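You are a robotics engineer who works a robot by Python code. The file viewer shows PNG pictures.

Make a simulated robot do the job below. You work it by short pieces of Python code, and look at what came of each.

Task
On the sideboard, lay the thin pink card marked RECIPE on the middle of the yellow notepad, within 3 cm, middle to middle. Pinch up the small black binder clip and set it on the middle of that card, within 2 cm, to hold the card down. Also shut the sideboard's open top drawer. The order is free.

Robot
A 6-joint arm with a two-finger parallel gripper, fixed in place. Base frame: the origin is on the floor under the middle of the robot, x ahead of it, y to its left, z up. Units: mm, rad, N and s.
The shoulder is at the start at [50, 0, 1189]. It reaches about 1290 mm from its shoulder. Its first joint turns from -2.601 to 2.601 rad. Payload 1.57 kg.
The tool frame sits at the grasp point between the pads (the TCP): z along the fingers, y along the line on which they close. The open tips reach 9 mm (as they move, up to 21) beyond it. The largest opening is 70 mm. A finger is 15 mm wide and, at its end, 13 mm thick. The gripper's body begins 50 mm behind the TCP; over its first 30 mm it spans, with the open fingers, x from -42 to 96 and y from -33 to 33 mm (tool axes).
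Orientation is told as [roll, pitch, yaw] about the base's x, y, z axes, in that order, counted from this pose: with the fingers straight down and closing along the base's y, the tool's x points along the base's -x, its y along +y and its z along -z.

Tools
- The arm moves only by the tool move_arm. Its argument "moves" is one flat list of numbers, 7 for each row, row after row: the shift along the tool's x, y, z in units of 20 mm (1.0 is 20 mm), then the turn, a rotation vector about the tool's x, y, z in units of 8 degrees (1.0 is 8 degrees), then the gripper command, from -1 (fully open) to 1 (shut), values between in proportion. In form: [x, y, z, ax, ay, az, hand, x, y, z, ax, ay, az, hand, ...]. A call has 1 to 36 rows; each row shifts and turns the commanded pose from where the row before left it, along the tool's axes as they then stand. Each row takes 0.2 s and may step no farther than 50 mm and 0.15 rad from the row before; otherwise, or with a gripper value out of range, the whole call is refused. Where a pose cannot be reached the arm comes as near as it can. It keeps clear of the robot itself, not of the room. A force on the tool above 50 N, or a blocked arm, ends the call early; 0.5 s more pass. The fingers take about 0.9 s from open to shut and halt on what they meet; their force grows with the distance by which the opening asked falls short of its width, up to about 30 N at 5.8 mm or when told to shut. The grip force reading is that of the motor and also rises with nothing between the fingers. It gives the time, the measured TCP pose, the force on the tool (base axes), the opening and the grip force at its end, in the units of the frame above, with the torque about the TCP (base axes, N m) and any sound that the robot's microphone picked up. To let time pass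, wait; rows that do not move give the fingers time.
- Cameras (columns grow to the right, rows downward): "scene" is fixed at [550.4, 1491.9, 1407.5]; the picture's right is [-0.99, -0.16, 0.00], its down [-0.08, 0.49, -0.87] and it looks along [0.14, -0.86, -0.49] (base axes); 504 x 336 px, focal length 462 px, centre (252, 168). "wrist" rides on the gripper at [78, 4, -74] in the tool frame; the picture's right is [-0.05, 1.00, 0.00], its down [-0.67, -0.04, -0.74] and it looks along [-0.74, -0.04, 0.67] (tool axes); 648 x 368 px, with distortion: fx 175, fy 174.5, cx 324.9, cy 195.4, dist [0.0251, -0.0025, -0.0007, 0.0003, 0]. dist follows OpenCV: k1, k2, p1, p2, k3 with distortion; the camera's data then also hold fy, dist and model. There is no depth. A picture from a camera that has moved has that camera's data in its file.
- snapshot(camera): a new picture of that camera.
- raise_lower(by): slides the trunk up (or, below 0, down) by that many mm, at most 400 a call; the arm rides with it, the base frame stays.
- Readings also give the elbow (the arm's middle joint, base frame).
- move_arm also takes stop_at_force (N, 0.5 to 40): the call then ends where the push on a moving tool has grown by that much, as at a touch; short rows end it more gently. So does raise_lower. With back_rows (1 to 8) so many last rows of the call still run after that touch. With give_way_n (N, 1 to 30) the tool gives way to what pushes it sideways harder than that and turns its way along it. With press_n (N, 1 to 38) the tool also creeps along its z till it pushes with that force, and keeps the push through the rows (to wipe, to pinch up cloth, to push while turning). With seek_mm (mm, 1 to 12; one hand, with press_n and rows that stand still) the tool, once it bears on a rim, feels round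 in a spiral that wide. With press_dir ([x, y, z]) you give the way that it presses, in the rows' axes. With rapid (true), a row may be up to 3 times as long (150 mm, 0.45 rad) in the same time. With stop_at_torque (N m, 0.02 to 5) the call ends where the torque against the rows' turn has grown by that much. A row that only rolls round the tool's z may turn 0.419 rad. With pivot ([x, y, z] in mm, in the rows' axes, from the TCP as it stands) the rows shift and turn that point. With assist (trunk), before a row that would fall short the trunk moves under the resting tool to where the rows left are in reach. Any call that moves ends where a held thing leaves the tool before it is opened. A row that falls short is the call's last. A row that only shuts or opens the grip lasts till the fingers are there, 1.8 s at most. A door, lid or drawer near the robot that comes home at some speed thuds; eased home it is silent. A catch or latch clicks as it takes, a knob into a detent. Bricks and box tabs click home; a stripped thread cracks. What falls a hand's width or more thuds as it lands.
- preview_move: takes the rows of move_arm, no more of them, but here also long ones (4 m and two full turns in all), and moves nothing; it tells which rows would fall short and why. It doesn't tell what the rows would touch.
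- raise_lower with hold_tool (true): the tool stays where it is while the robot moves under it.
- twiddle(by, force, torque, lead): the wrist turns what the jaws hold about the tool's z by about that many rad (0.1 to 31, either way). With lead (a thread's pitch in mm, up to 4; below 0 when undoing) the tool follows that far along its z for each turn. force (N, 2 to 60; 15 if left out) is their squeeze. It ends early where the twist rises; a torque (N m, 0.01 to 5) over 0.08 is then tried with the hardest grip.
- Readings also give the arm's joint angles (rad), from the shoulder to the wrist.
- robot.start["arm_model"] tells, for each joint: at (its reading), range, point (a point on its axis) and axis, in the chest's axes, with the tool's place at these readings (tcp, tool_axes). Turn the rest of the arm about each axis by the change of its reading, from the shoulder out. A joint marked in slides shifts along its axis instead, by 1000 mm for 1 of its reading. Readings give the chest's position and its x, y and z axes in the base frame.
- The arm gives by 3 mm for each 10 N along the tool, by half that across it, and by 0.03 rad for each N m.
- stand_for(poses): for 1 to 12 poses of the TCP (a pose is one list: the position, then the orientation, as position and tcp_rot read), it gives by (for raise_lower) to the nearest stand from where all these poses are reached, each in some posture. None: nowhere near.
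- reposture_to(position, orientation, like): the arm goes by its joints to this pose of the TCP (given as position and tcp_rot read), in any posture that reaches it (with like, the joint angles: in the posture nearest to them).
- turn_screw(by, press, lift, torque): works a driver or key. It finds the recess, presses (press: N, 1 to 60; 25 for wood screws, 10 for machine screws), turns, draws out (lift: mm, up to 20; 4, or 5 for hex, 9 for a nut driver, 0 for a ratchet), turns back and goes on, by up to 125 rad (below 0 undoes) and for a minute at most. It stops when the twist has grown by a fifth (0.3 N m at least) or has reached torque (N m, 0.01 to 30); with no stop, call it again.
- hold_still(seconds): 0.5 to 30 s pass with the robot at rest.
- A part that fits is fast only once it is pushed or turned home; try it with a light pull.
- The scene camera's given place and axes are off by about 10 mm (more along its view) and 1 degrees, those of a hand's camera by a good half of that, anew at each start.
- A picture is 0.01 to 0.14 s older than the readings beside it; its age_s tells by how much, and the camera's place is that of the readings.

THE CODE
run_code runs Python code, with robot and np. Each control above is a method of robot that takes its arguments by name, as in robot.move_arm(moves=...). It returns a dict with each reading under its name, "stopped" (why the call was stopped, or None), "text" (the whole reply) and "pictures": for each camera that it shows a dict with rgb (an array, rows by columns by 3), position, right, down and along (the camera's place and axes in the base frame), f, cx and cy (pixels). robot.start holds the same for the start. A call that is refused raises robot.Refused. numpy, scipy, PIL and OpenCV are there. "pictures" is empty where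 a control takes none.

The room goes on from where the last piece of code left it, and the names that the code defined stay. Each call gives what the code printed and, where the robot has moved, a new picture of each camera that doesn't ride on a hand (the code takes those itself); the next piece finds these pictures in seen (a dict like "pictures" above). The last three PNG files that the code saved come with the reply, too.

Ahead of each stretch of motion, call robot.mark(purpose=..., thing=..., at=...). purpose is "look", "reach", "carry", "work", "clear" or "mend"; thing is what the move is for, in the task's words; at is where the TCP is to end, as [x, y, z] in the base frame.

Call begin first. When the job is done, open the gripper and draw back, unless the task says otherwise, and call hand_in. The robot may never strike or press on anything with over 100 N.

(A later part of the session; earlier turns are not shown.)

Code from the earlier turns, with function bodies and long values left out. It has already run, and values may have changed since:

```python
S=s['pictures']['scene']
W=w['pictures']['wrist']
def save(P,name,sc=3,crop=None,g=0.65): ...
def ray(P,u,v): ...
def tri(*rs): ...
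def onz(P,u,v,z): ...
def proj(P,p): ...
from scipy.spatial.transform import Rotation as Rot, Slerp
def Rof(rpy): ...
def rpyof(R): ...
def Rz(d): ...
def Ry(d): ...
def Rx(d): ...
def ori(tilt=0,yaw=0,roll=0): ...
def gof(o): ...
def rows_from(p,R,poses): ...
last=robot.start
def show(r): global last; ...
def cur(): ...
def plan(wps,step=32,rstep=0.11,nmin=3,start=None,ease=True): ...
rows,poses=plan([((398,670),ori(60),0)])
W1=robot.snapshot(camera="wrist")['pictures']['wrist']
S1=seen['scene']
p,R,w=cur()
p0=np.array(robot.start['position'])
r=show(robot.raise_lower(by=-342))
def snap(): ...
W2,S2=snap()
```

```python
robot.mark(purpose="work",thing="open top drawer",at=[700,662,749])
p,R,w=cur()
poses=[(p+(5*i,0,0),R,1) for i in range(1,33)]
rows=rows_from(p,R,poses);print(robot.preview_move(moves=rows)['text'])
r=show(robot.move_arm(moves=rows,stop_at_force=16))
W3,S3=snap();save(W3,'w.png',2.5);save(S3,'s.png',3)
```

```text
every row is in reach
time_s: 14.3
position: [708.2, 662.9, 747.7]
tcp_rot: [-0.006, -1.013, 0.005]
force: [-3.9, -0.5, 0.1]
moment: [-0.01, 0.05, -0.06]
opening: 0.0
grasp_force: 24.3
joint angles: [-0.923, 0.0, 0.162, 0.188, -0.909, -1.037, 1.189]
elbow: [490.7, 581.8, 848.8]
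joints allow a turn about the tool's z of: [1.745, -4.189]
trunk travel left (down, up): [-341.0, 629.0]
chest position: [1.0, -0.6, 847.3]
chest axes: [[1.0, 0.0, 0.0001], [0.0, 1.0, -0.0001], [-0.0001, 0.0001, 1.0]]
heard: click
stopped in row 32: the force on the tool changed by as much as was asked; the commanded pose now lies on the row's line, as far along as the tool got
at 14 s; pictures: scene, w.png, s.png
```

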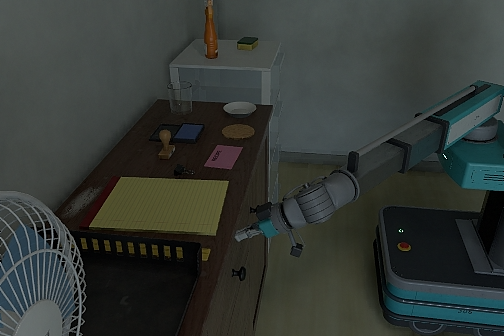

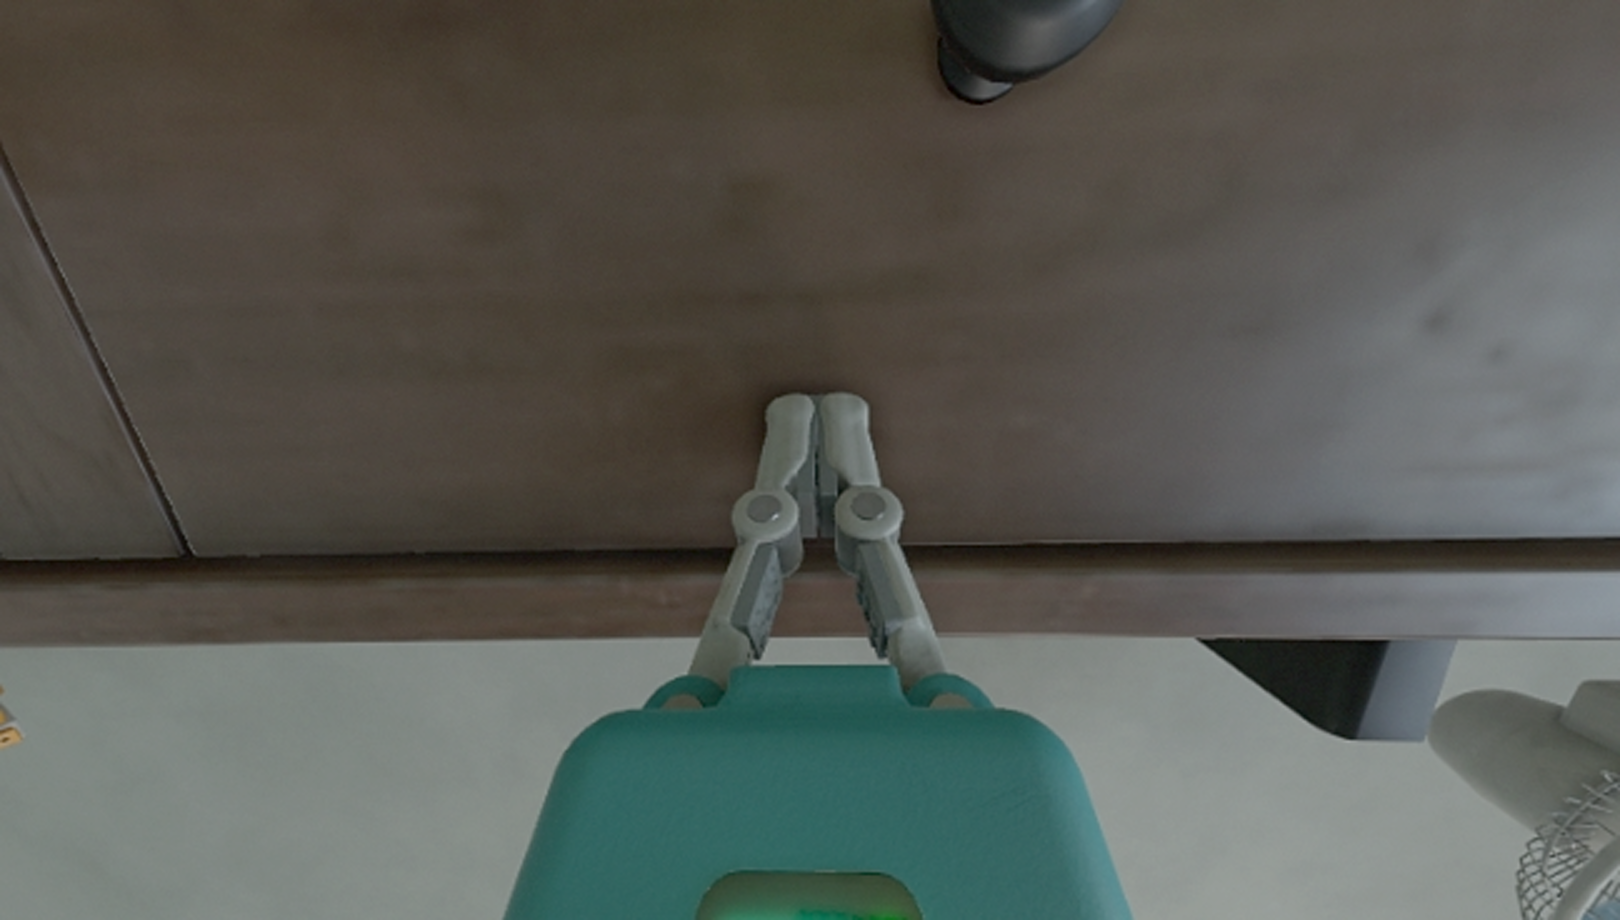

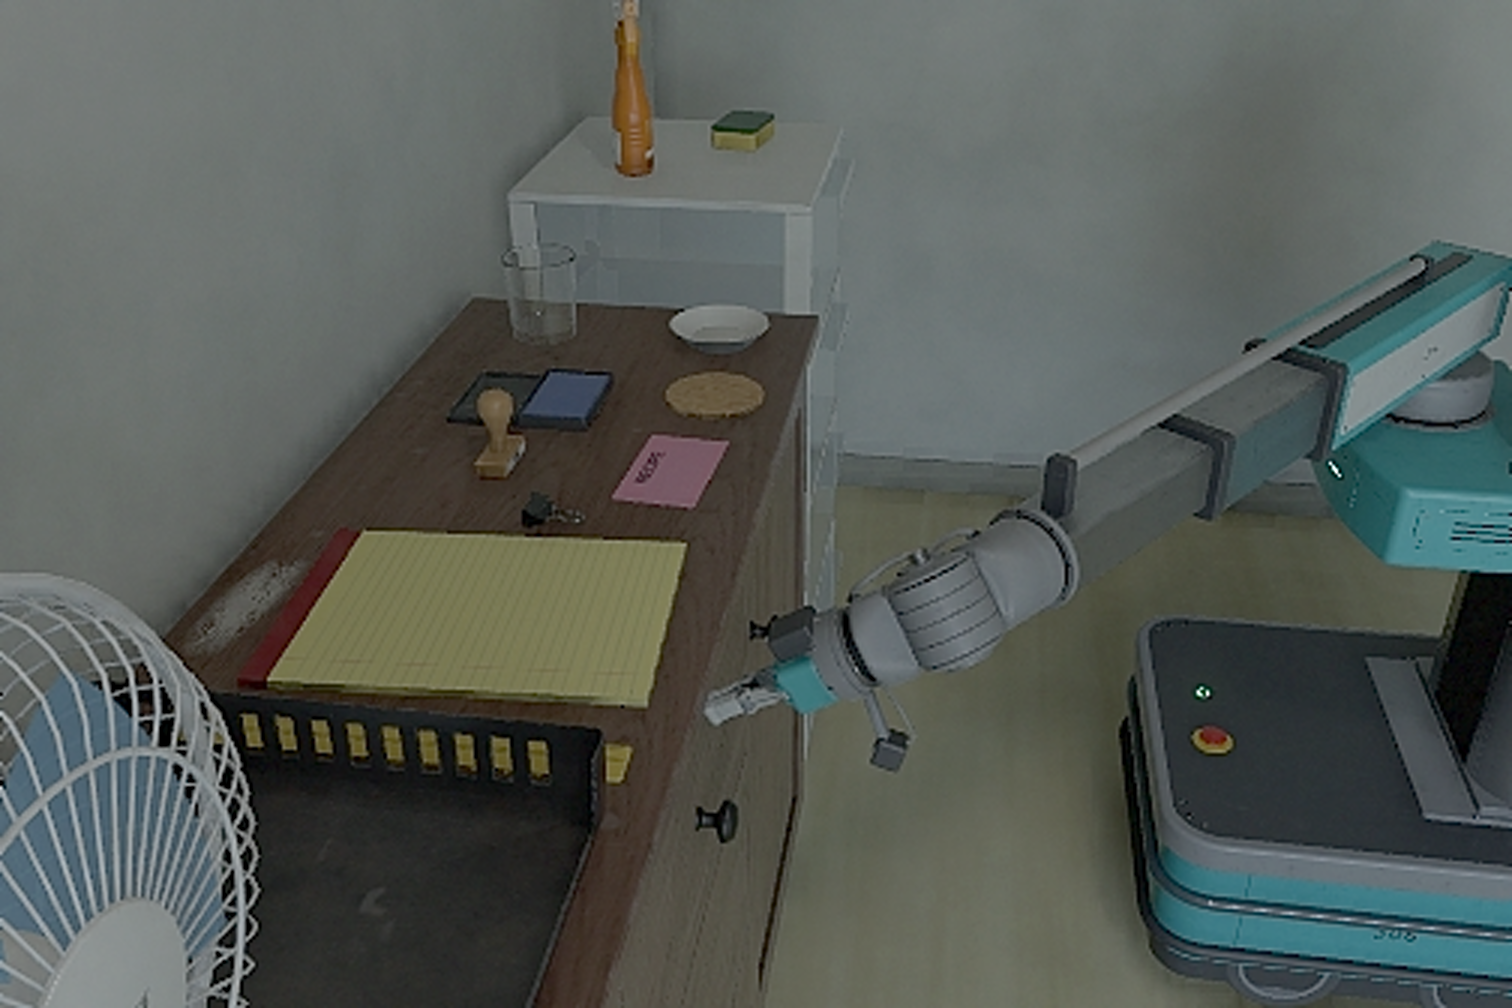

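```python
robot.mark(purpose="clear",thing="top drawer",at=[665,655,748])
p,R,w=cur()
rows,poses=plan([(w[:2]+(-43,-8),R,0)],step=25)
r=show(robot.move_arm(moves=rows))
robot.mark(purpose="reach",thing="pink RECIPE card",at=[815,402,824])
r=show(robot.raise_lower(by=188))
W4,S4=snap();save(W4,'w.png',2.5);save(S4,'s.png',3)
```

```text
rows 4 max step 14.6 0.0 end [665.2 654.9 747.7]
time_s: 15.5
position: [667.7, 654.7, 747.3]
tcp_rot: [-0.007, -1.014, 0.005]
force: [0.5, 0.7, 0.3]
moment: [0.01, -0.01, 0.0]
opening: 0.0
grasp_force: 22.5
joint angles: [-0.96, 0.0, 0.147, 0.173, -0.923, -1.063, 1.215]
elbow: [453.2, 574.8, 846.2]
joints allow a turn about the tool's z of: [1.745, -4.189]
trunk travel left (down, up): [-341.0, 629.0]
chest position: [1.1, -0.6, 847.4]
chest axes: [[1.0, 0.0, -0.0001], [0.0, 1.0, -0.0001], [0.0001, 0.0001, 1.0]]
time_s: 18.1
position: [667.0, 655.5, 934.2]
tcp_rot: [-0.006, -1.016, 0.007]
force: [-0.8, 0.7, -0.7]
moment: [-0.01, -0.02, 0.01]
opening: 0.0
grasp_force: 22.4
joint angles: [-0.96, 0.0, 0.147, 0.173, -0.923, -1.063, 1.215]
elbow: [452.1, 572.5, 1032.9]
trunk travel left (down, up): [-529.0, 441.0]
chest position: [0.6, 1.2, 1033.3]
chest axes: [[1.0, 0.0, -0.0001], [0.0, 1.0, -0.0001], [0.0001, 0.0001, 1.0]]
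at 18 s; pictures: scene, w.png, s.png
```

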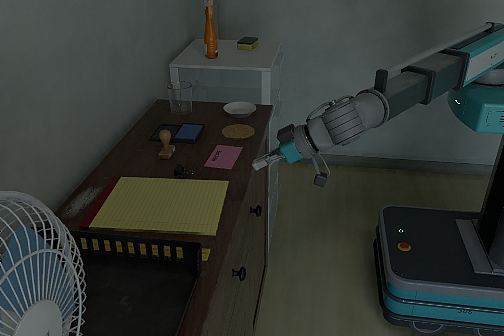

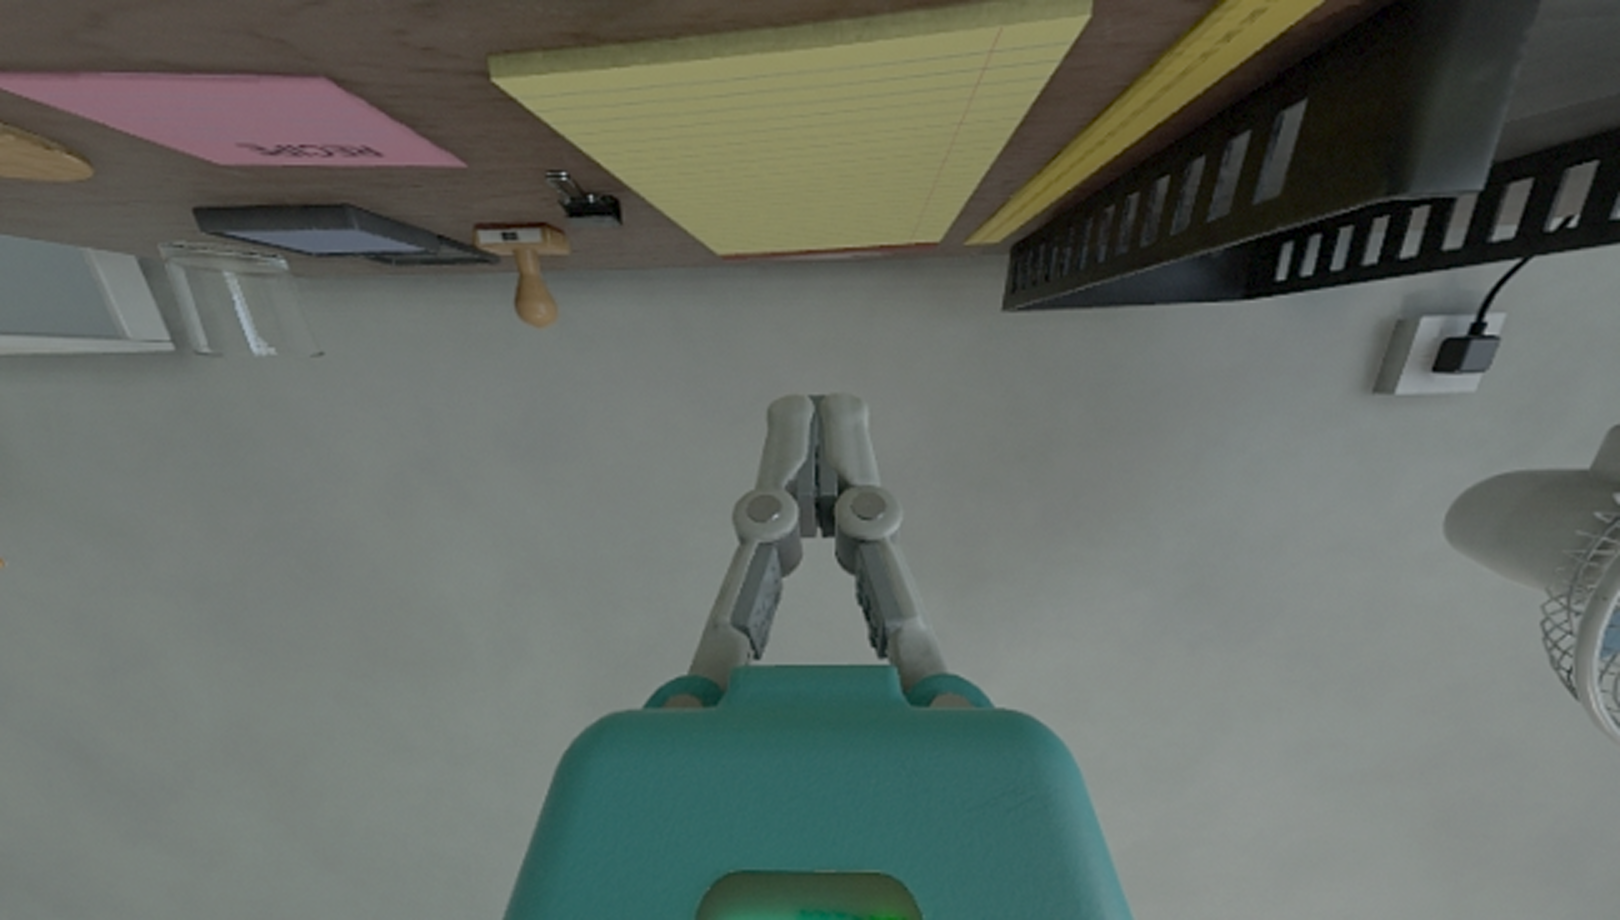

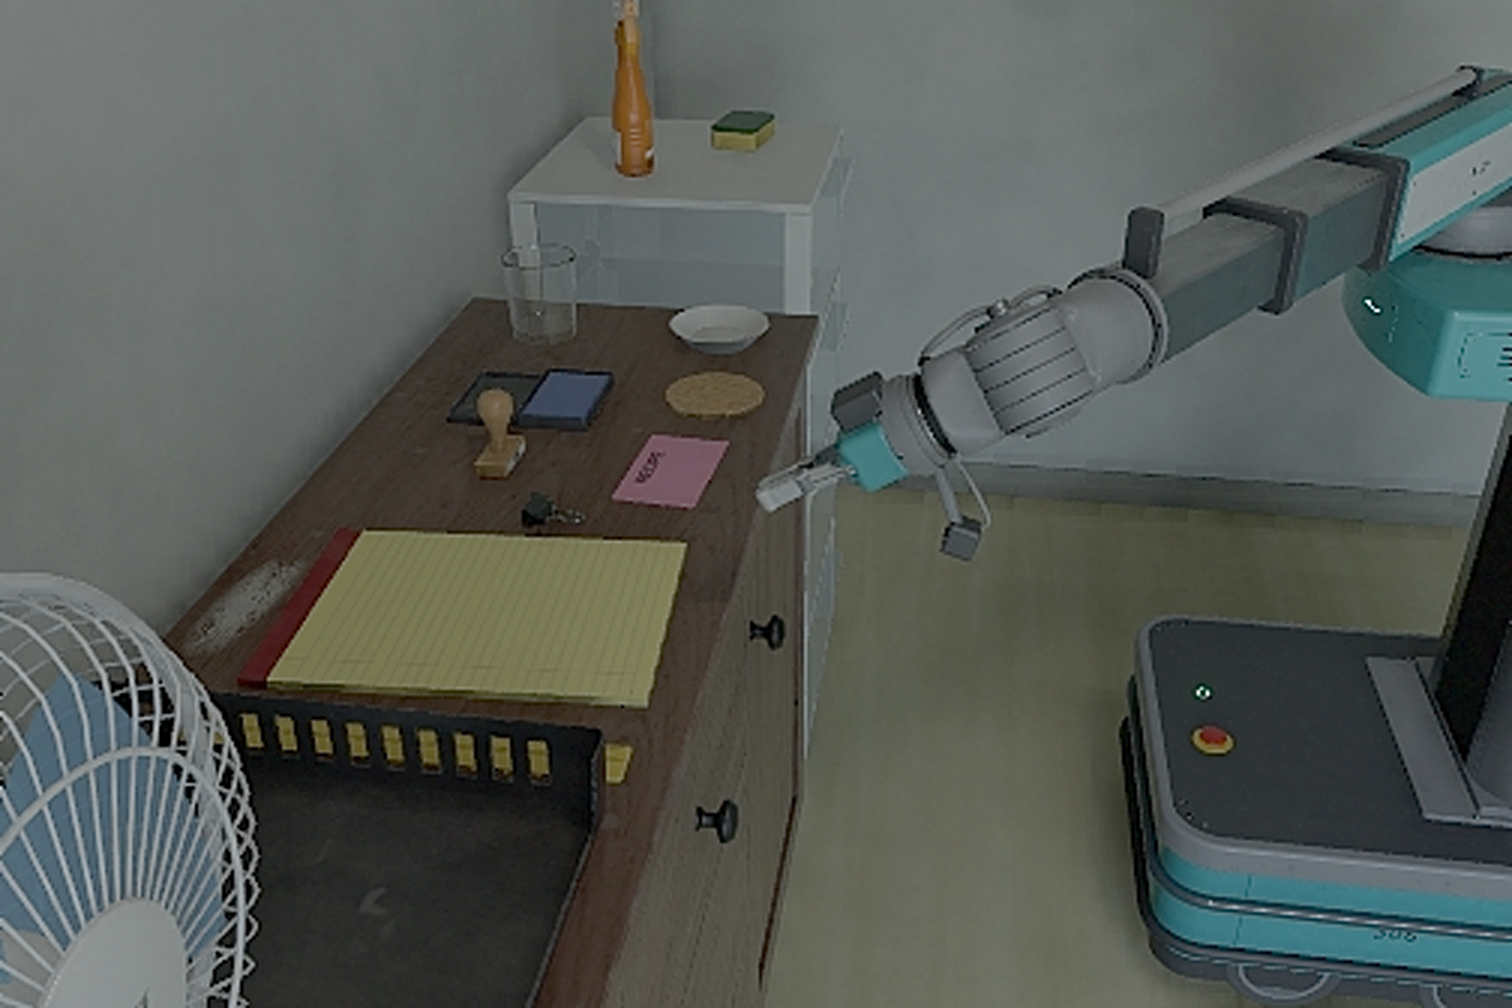

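```python
from scipy.optimize import least_squares
S['st']=robot.start;S1['st']=W1['st']
def corr(P,c):
    Q=dict(P);A=np.array([P['right'],P['down'],P['along']]).T
    if 'dist' in P:
        Rt=Rof(P['st']['tcp_rot']);dp=Rt@c[0:3];dr=Rot.from_rotvec(Rt@np.radians(c[3:6])).as_matrix()
    else: dp=c[6:9];dr=Rot.from_rotvec(np.radians(c[9:12])).as_matrix()
    A=dr@A;Q['position']=np.array(P['position'])+dp;Q['right'],Q['down'],Q['along']=A.T
    return Q
names=['zt','cx','cy','ca','cw','cl','px','py','pa','pw','pl','ph','ex','ey','ea']
g0=np.array([805,805,402,-4,76.2,127,905,648,3.5,297,210,7,716,10,0.])
def pts(g):
    d=dict(zip(names,g));o={}
    for n,sx,sy in [('nm',-1,-1),('np',-1,1),('fp',1,1),('fm',1,-1)]:
        o['c'+n]=np.array([d['cx'],d['cy'],d['zt']+.5])+Rz(d['ca'])@[sx*d['cw']/2,sy*d['cl']/2,0]
        o['p'+n]=np.array([d['px'],d['py'],d['zt']+d['ph']])+Rz(d['pa'])@[sx*d['pw']/2,sy*d['pl']/2,0]
        o['b'+n]=o['p'+n]-[0,0,d['ph']]
    o['corner']=np.array([d['ex'],400,d['zt']])+Rz(d['ea'])@[0,d['ey']-400,0]
    return o,d
obs=[(S,3,{'cnm':(729,441),'cnp':(696,508),'cfp':(612,498),'cfm':(652,434),'pnm':(686,544),'pnp':(647,701),'corner':(818,316),'pfm':(340,529),'pfp':(240,680)}),
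(W,2.5,{'cnm':(690.5,398.5),'cnp':(858,403),'cfp':(850.5,474),'cfm':(706,470),'pnm':(953,395),'pnp':(1275,366),'corner':(188,352),'pfm':(924,592)}),
(W1,2.5,{'pfm':(724,127),'pfp':(915,110)}),
(W4,2.5,{'cnp':(326,77),'cfp':(468,166),'cfm':(220,164),'pnm':(492,79),'bnm':(489,57),'pnp':(1092,13),'pfm':(722,258),'pfp':(938,246)})]
edge=[(W,[(260+u/8,110+v/8) for u,v in [(0,212),(200,204),(600,190),(1000,177),(1190,169)]]+[(600,121.2)]),(W3,[(u/2.5,v/2.5) for u,v in [(100,647),(600,639),(1000,637),(1500,638)]]),(W2,[(40,200),(100,199.5)])]
def res(x):
    c=x[:12];o,d=pts(x[12:]);r=list(c/np.array([4,4,4,.5,.5,.5,10,15,12,1,1,1]))
    for P,s,m in obs:
        Q=corr(P,c)
        for k,uv in m.items(): r+=list((proj(Q,o[k])-np.array(uv)/s)/0.7)
    for P,l in edge:
        Q=corr(P,c);n=np.cross(o['corner']-Q['position'],Rz(d['ea'])@[0,1,0]);n/=np.linalg.norm(n)
        r+=[ray(Q,*uv)[1]@n*175/0.8 for uv in l]
    for P,uv,t in [(S1,(307.5,100),(0,0,21)),(S,(283,105.3),(0,42,9)),(S2,(899/3,725/3),(0,0,21)),(S4,(761/3,499/3),(0,0,21)),(S3,(708/3,710/3),(0,0,21))]:
        st=P['st'];r+=list((proj(corr(P,c),np.array(st['position'])+Rof(st['tcp_rot'])@t)-uv)/1.0)
    r+=list((proj(corr(W4,c),np.array(W4['st']['position'])+Rof(W4['st']['tcp_rot'])@[6.5,0,20.5])-np.array([818,395])/2.5)/np.array([.7,2]))
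    return np.array(r)
sol=least_squares(res,np.r_[np.zeros(12),g0],loss='soft_l1');C=sol.x[:12]
sd=np.sqrt(np.diag(np.linalg.inv(sol.jac.T@sol.jac)))
print(C.round(2));print({n:(round(a,1),round(b,1)) for n,a,b in zip(names,sol.x[12:].tolist(),sd[12:].tolist())});print(sol.fun.round(1))
```

```text
[-3.89 -2.09  1.31  0.53  0.3  -0.36  7.24  3.   -5.98  0.14 -0.21 -0.33]
{'zt': (799.7, 1.2), 'cx': (808.0, 1.1), 'cy': (398.9, 1.2), 'ca': (-3.9, 0.5), 'cw': (76.6, 1.2), 'cl': (128.8, 1.2), 'px': (906.2, 1.7), 'py': (650.5, 1.0), 'pa': (3.9, 0.2), 'pw': (293.3, 2.2), 'pl': (211.5, 1.0), 'ph': (6.4, 0.5), 'ex': (718.0, 0.9), 'ey': (1.5, 3.7), 'ea': (-0.1, 0.1)}
[-1.  -0.5  0.3  1.1  0.6 -0.7  0.7  0.2 -0.5  0.1 -0.2 -0.3 -0.   0.5
 -0.9 -0.1 -0.8  0.3 -0.1  0.2  0.2 -0.3  0.  -0.1  0.6 -0.8  0.8  0.
 -0.3  0.  -0.3 -0.1  0.1 -0.2 -0.5 -1.1 -0.  -0.8  0.1  0.7 -0.5  0.4
  0.2  0.2 -0.1 -0.2  1.   0.1  0.1 -0.2 -0.2  0.3  0.4 -0.4  0.   0.2
  0.2 -0.2 -0.6  0.   0.4  0.1  0.8  0.2 -0.9 -0.4  0.  -0.2 -0.2  0.2
  0.2 -0.2 -0.1 -0.1  0.2 -0.1 -1.2 -0.9 -0.3  0.   0.1  0.5 -0.2  0.2
  0.6 -0.4  0.3 -0.  -0.1 -0.8]
at 18 s; pictures: none, as the robot has not moved
```

```python
robot.mark(purpose="reach",thing="pink RECIPE card",at=[818,398,820])
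rows,poses=plan([((818,398.3),ori(0,-3.9),36)])
print(robot.preview_move(moves=rows)['text'])
r=show(robot.move_arm(moves=rows))
W5,S5=snap();save(W5,'w.png',2.5);save(S5,'s.png',3)
```

```text
rows 15 max step 27.5 0.078 end [818.  398.3 846.1]
every row is in reach
time_s: 21.5
position: [818.4, 396.6, 849.0]
tcp_rot: [0.006, 0.001, -0.073]
force: [-0.4, 0.6, -1.0]
moment: [0.0, 0.02, 0.01]
opening: 36.1
grasp_force: 0.0
joint angles: [-0.476, 0.0, 0.18, 0.204, 0.005, -1.569, 0.548]
elbow: [727.9, 351.7, 1030.5]
joints allow a turn about the tool's z of: [2.443, -3.491]
trunk travel left (down, up): [-529.0, 441.0]
chest position: [0.5, 1.2, 1033.8]
chest axes: [[1.0, 0.0, 0.0], [0.0, 1.0, -0.0001], [0.0, 0.0001, 1.0]]
at 21 s; pictures: scene, w.png, s.png
```

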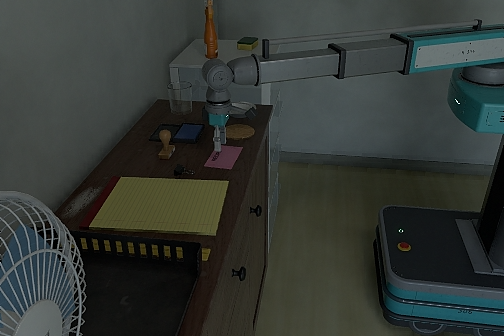

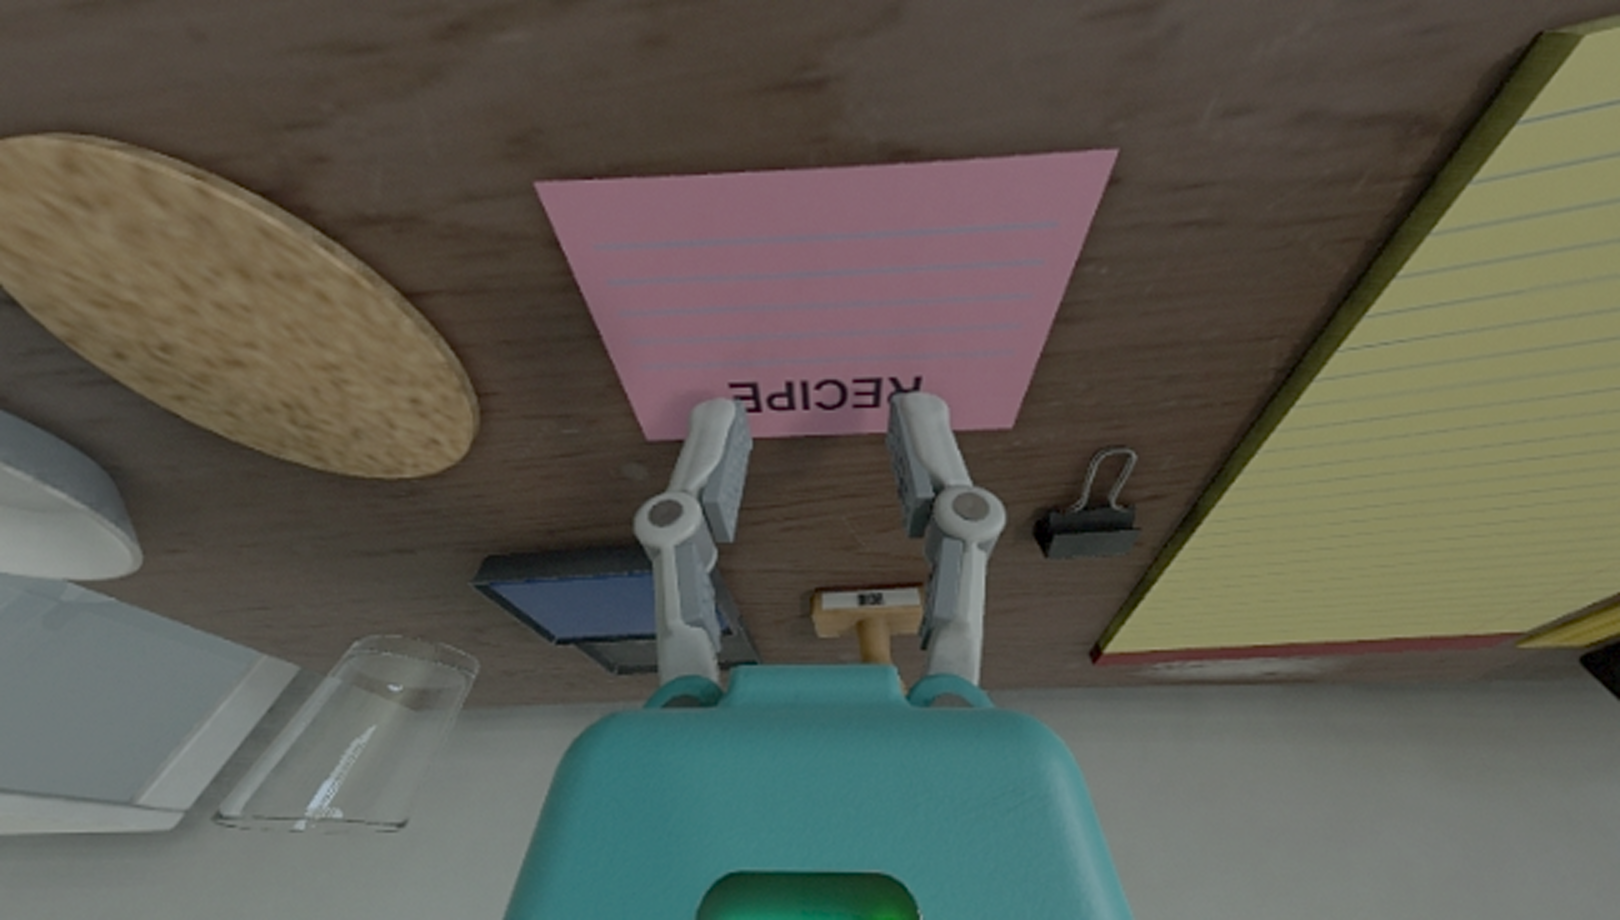

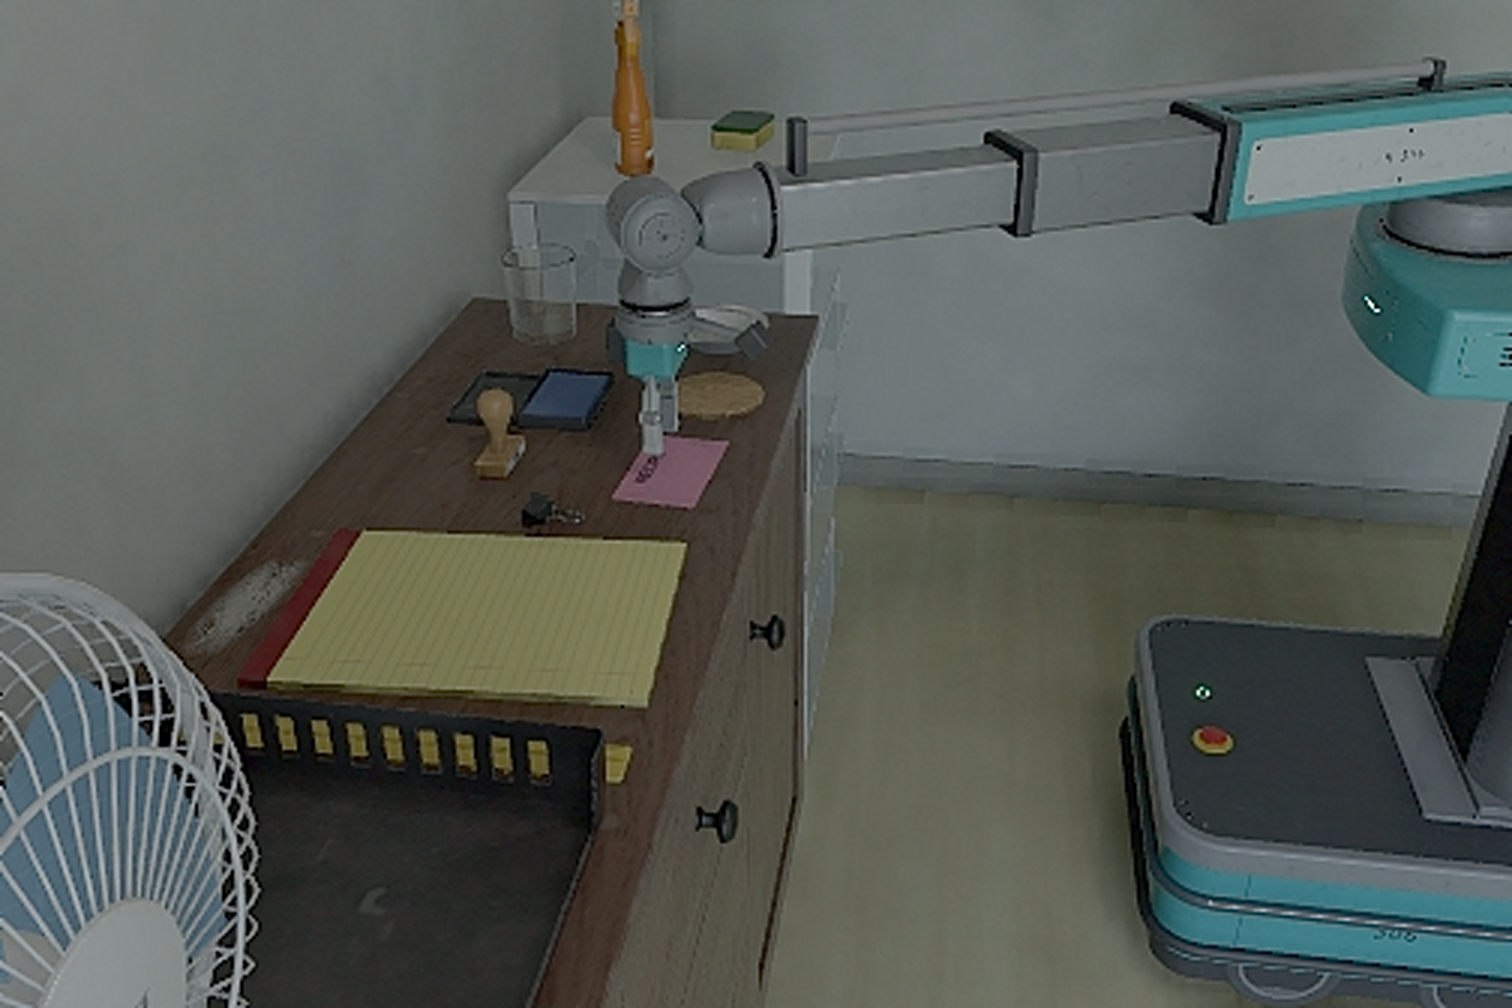

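```python
obs.append((W5,2.5,{'cnm':(534,183),'cnp':(1118,149),'cfp':(1013,428),'cfm':(647,440),'pnm':(1580,36),'bnm':(1542,31),'pfm':(1097,665),'pfp':(1482,645)}))
def fit():
    global sol,C,G
    sol=least_squares(res,np.r_[np.zeros(12),g0],loss='soft_l1');C=sol.x[:12];G=dict(zip(names,sol.x[12:].tolist()))
    print(C.round(2));print({n:round(a,1) for n,a in G.items()},np.abs(sol.fun).max())
fit()
r=show(robot.raise_lower(by=-31,stop_at_force=4))
W6,S6=snap();save(W6,'w.png',2.5)
```

```text
[-5.34 -2.29  2.16  0.48  0.08 -0.43  3.31  6.44 -1.77  0.23 -0.53 -0.26]
{'zt': 801.8, 'cx': 809.4, 'cy': 399.9, 'ca': -4.0, 'cw': 77.2, 'cl': 128.7, 'px': 909.1, 'py': 650.7, 'pa': 3.8, 'pw': 296.9, 'pl': 210.1, 'ph': 6.2, 'ex': 719.7, 'ey': 6.4, 'ea': -0.2} 2.942759367580915
time_s: 23.9
position: [817.1, 398.3, 821.5]
tcp_rot: [0.003, -0.002, -0.072]
force: [1.3, 0.7, 5.7]
moment: [-0.02, 0.01, 0.04]
opening: 36.1
grasp_force: 0.5
joint angles: [-0.476, 0.0, 0.18, 0.204, 0.002, -1.569, 0.548]
elbow: [726.8, 350.1, 1010.2]
trunk travel left (down, up): [-503.0, 467.0]
chest position: [-0.2, 0.0, 1006.9]
chest axes: [[1.0, 0.0, 0.0002], [0.0, 1.0, 0.0001], [-0.0002, -0.0001, 1.0]]
stopped: the force on the tool changed by as much as was asked; the commanded pose is now the measured one
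at 24 s; pictures: scene, w.png
```

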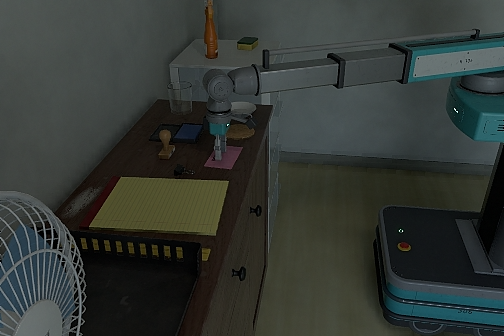

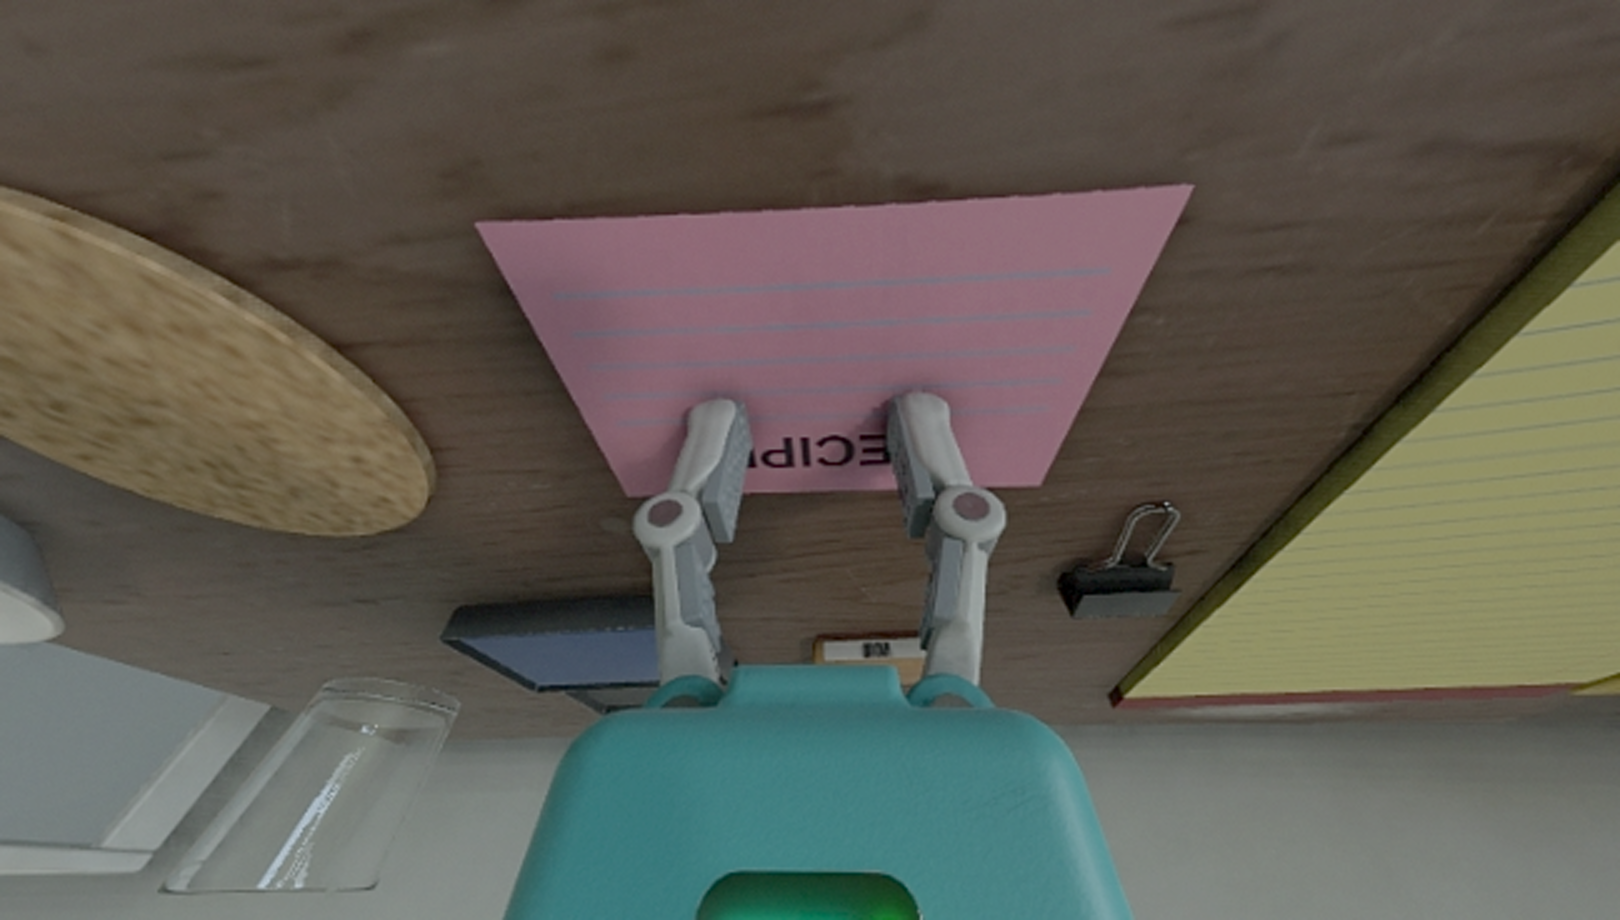

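```python
obs.append((W6,2.5,{'cnm':(475,223),'cnp':(1194,184),'cfp':(1041,485),'cfm':(627,497),'pfm':(1115,708),'pfp':(1535,696)}))
fit()
robot.mark(purpose="work",thing="pink RECIPE card",at=[739,398,821])
p,R,w=cur()
rows,poses=plan([(w[:2]+(-78,0),Rz(4)@R,36)],step=9)
print(robot.preview_move(moves=rows)['text'])
r=show(robot.move_arm(moves=rows))
W7,S7=snap();save(W7,'w.png',2.5);save(S7,'s.png',8,(190,100,320,200))
```

```text
[-5.62 -2.03  2.3   0.6   0.18 -0.36  4.81  7.23 -1.35  0.23 -0.51 -0.35]
{'zt': 801.5, 'cx': 808.8, 'cy': 399.4, 'ca': -4.0, 'cw': 77.2, 'cl': 129.4, 'px': 909.5, 'py': 650.2, 'pa': 3.7, 'pw': 297.2, 'pl': 209.9, 'ph': 6.1, 'ex': 719.5, 'ey': 4.8, 'ea': -0.2} 5.020052949004769
rows 11 max step 8.7 0.008 end [739.1 398.3 821.5]
every row is in reach
time_s: 26.3
position: [738.5, 397.3, 820.8]
tcp_rot: [0.001, -0.006, -0.008]
force: [2.4, -1.4, 7.1]
moment: [0.02, -0.01, 0.06]
opening: 36.4
grasp_force: 0.6
joint angles: [-0.522, 0.0, 0.145, 0.169, -0.003, -1.567, 0.529]
elbow: [651.5, 344.9, 1008.4]
joints allow a turn about the tool's z of: [2.443, -3.491]
trunk travel left (down, up): [-503.0, 467.0]
chest position: [-0.1, -0.1, 1006.9]
chest axes: [[1.0, 0.0, 0.0002], [0.0, 1.0, 0.0002], [-0.0002, -0.0002, 1.0]]
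at 26 s; pictures: scene, w.png, s.png
```

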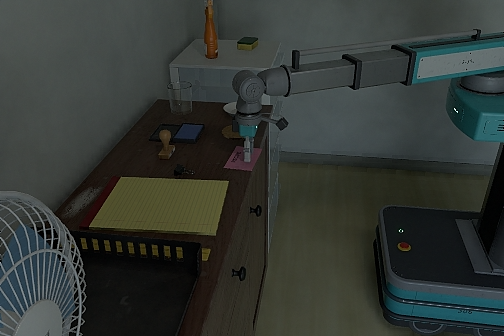

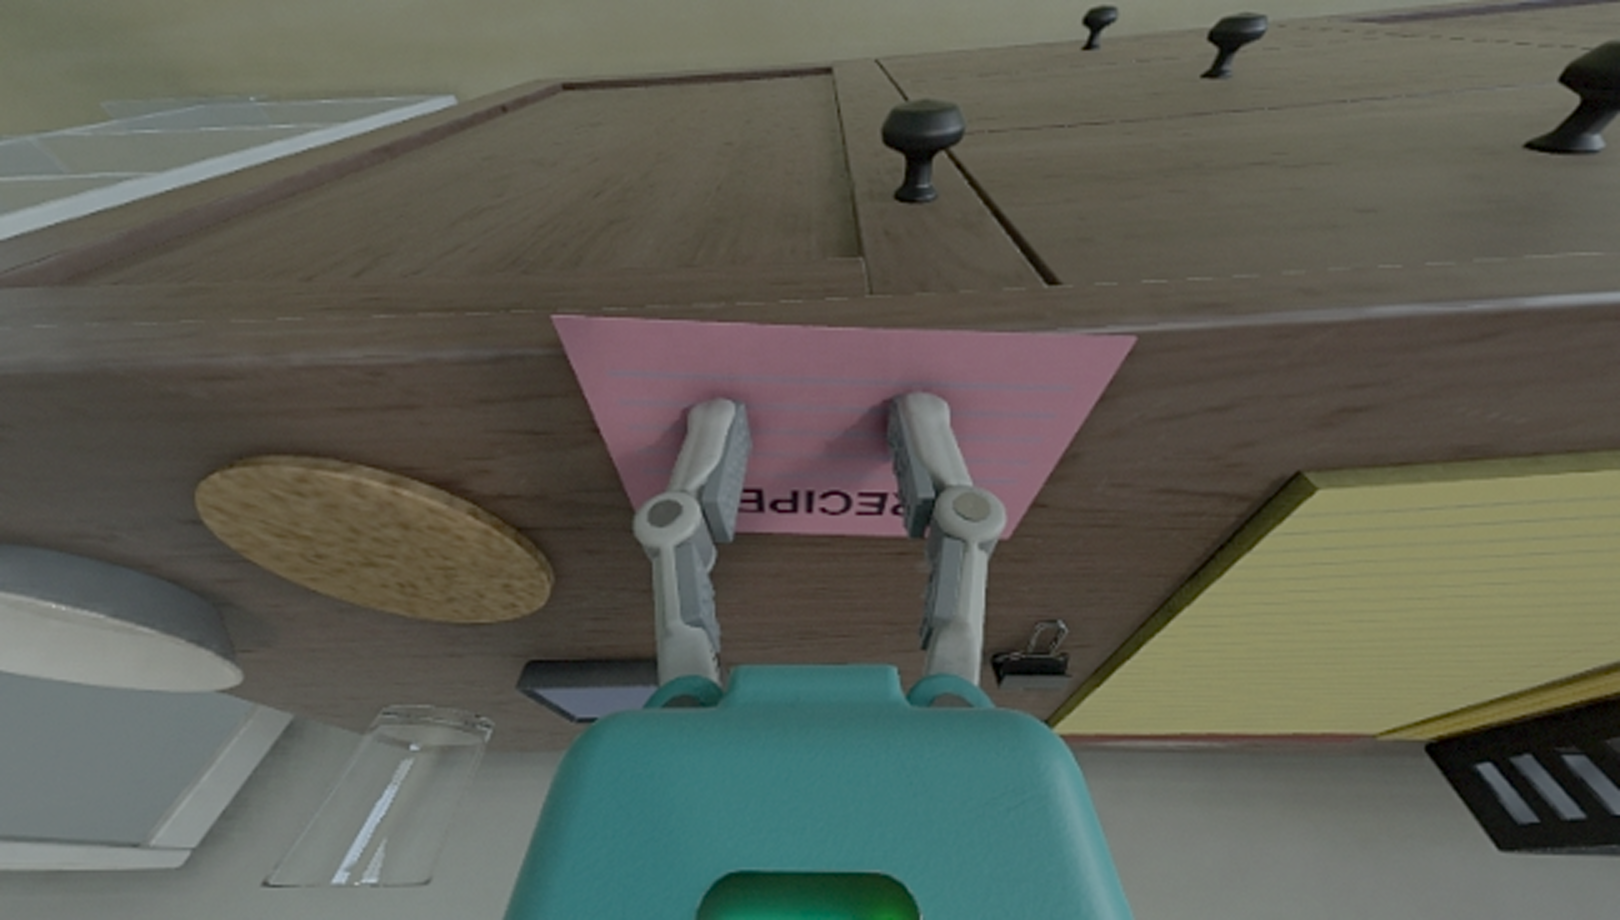

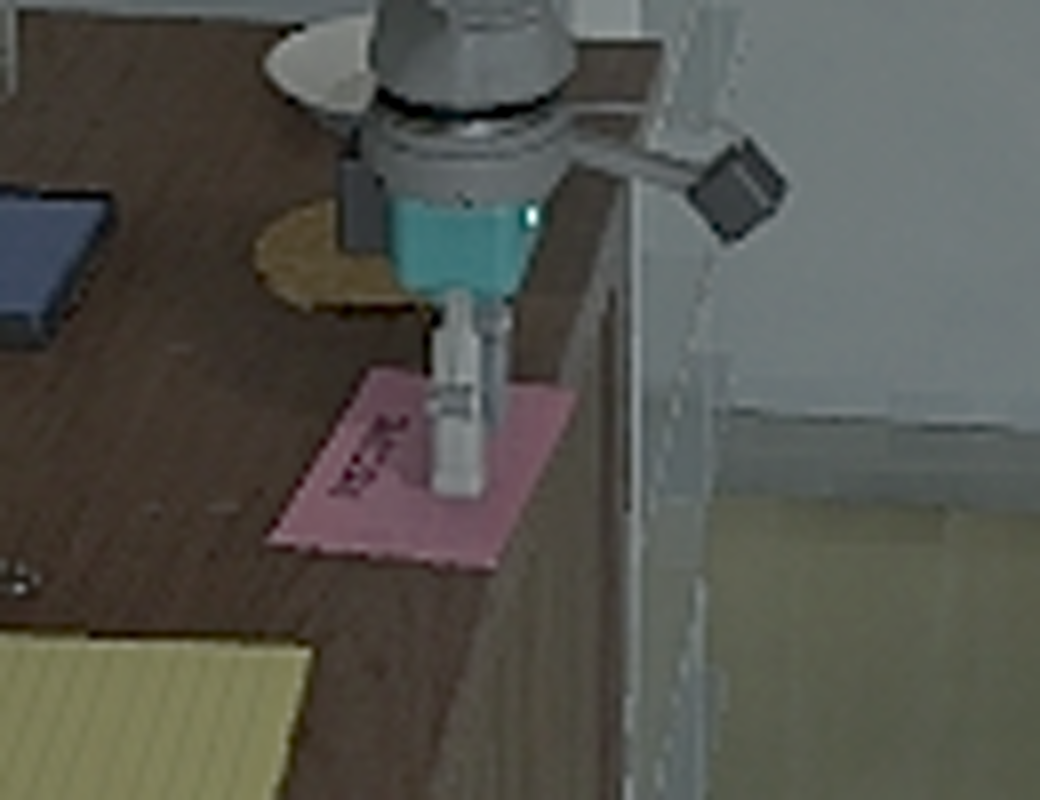

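```python
ZT=801.5
Q=corr(W7,C)
print([onz(Q,u/2.5,v/2.5,ZT+.5) for u,v in [(551,315),(1137,337),(1007,538)]])
print('edge',[onz(Q,u/2.5,v/2.5,ZT) for u,v in [(10,372),(300,362),(555,353),(1150,330),(1400,312),(1600,303)]])
Q=corr(W6,C)
print([onz(Q,u/2.5,v/2.5,ZT+.5) for u,v in [(475,223),(1194,184),(1041,485),(627,497)]])
save(W7,'a.png',10,(400,90,520,160));save(W7,'b.png',12,(260,140,400,220));save(W7,'c.png',10,(160,100,280,170))
print(sol.fun.round(1))
```

```text
[array([709.5, 338.4, 802. ]), array([721. , 467.4, 802. ]), array([798.2, 460.3, 802. ])]
edge [array([719.5, 201.2, 801.5]), array([719.2, 272.7, 801.5]), array([718.9, 334.3, 801.5]), array([719.8, 469.8, 801.5]), array([718.9, 518.6, 801.5]), array([719.4, 555.7, 801.5])]
[array([764.3, 337.6, 802. ]), array([773.6, 466.1, 802. ]), array([850.9, 461.1, 802. ]), array([842.1, 331.5, 802. ])]
[-1.4 -0.5  0.6  1.2  0.4 -0.7  0.5  0.5 -0.1  0.2 -0.5 -0.4  0.4  0.3
 -0.5 -0.2 -0.5  0.3  0.1  0.1  0.3 -0.4  0.2 -1.2  0.4 -0.6 -0.2  0.5
 -1.  -0.4 -0.6 -0.3  1.1 -0.3  0.2 -0.6 -0.2 -0.4  1.4  1.   0.8  1.1
  0.1 -0.1  0.1  1.1  1.8  0.4 -0.5  0.4 -0.7 -0.4  1.  -0.6 -0.3  0.
  0.7 -0.8 -0.  -0.2 -0.5  0.2  1.6  0.3 -1.8 -0.  -2.9 -1.7  0.6 -2.7
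 -0.9 -1.2 -1.1 -0.9 -0.1 -1.2 -0.2  0.5 -3.  -1.6  0.9 -0.4  2.9  5.
 -0.2  4.3 -0.1  1.   1.7  0.8 -1.8 -0.9  0.4 -0.9 -0.2 -0.5 -0.6 -0.3
 -0.3 -0.8 -0.4 -0.5 -0.2 -0.4 -1.2 -0.9 -0.8  0.7 -0.1  1.1  0.2 -0.1
  0.8  0.1  1.   0.  -0.1 -1.6]
at 26 s; pictures: a.png, b.png, c.png
```

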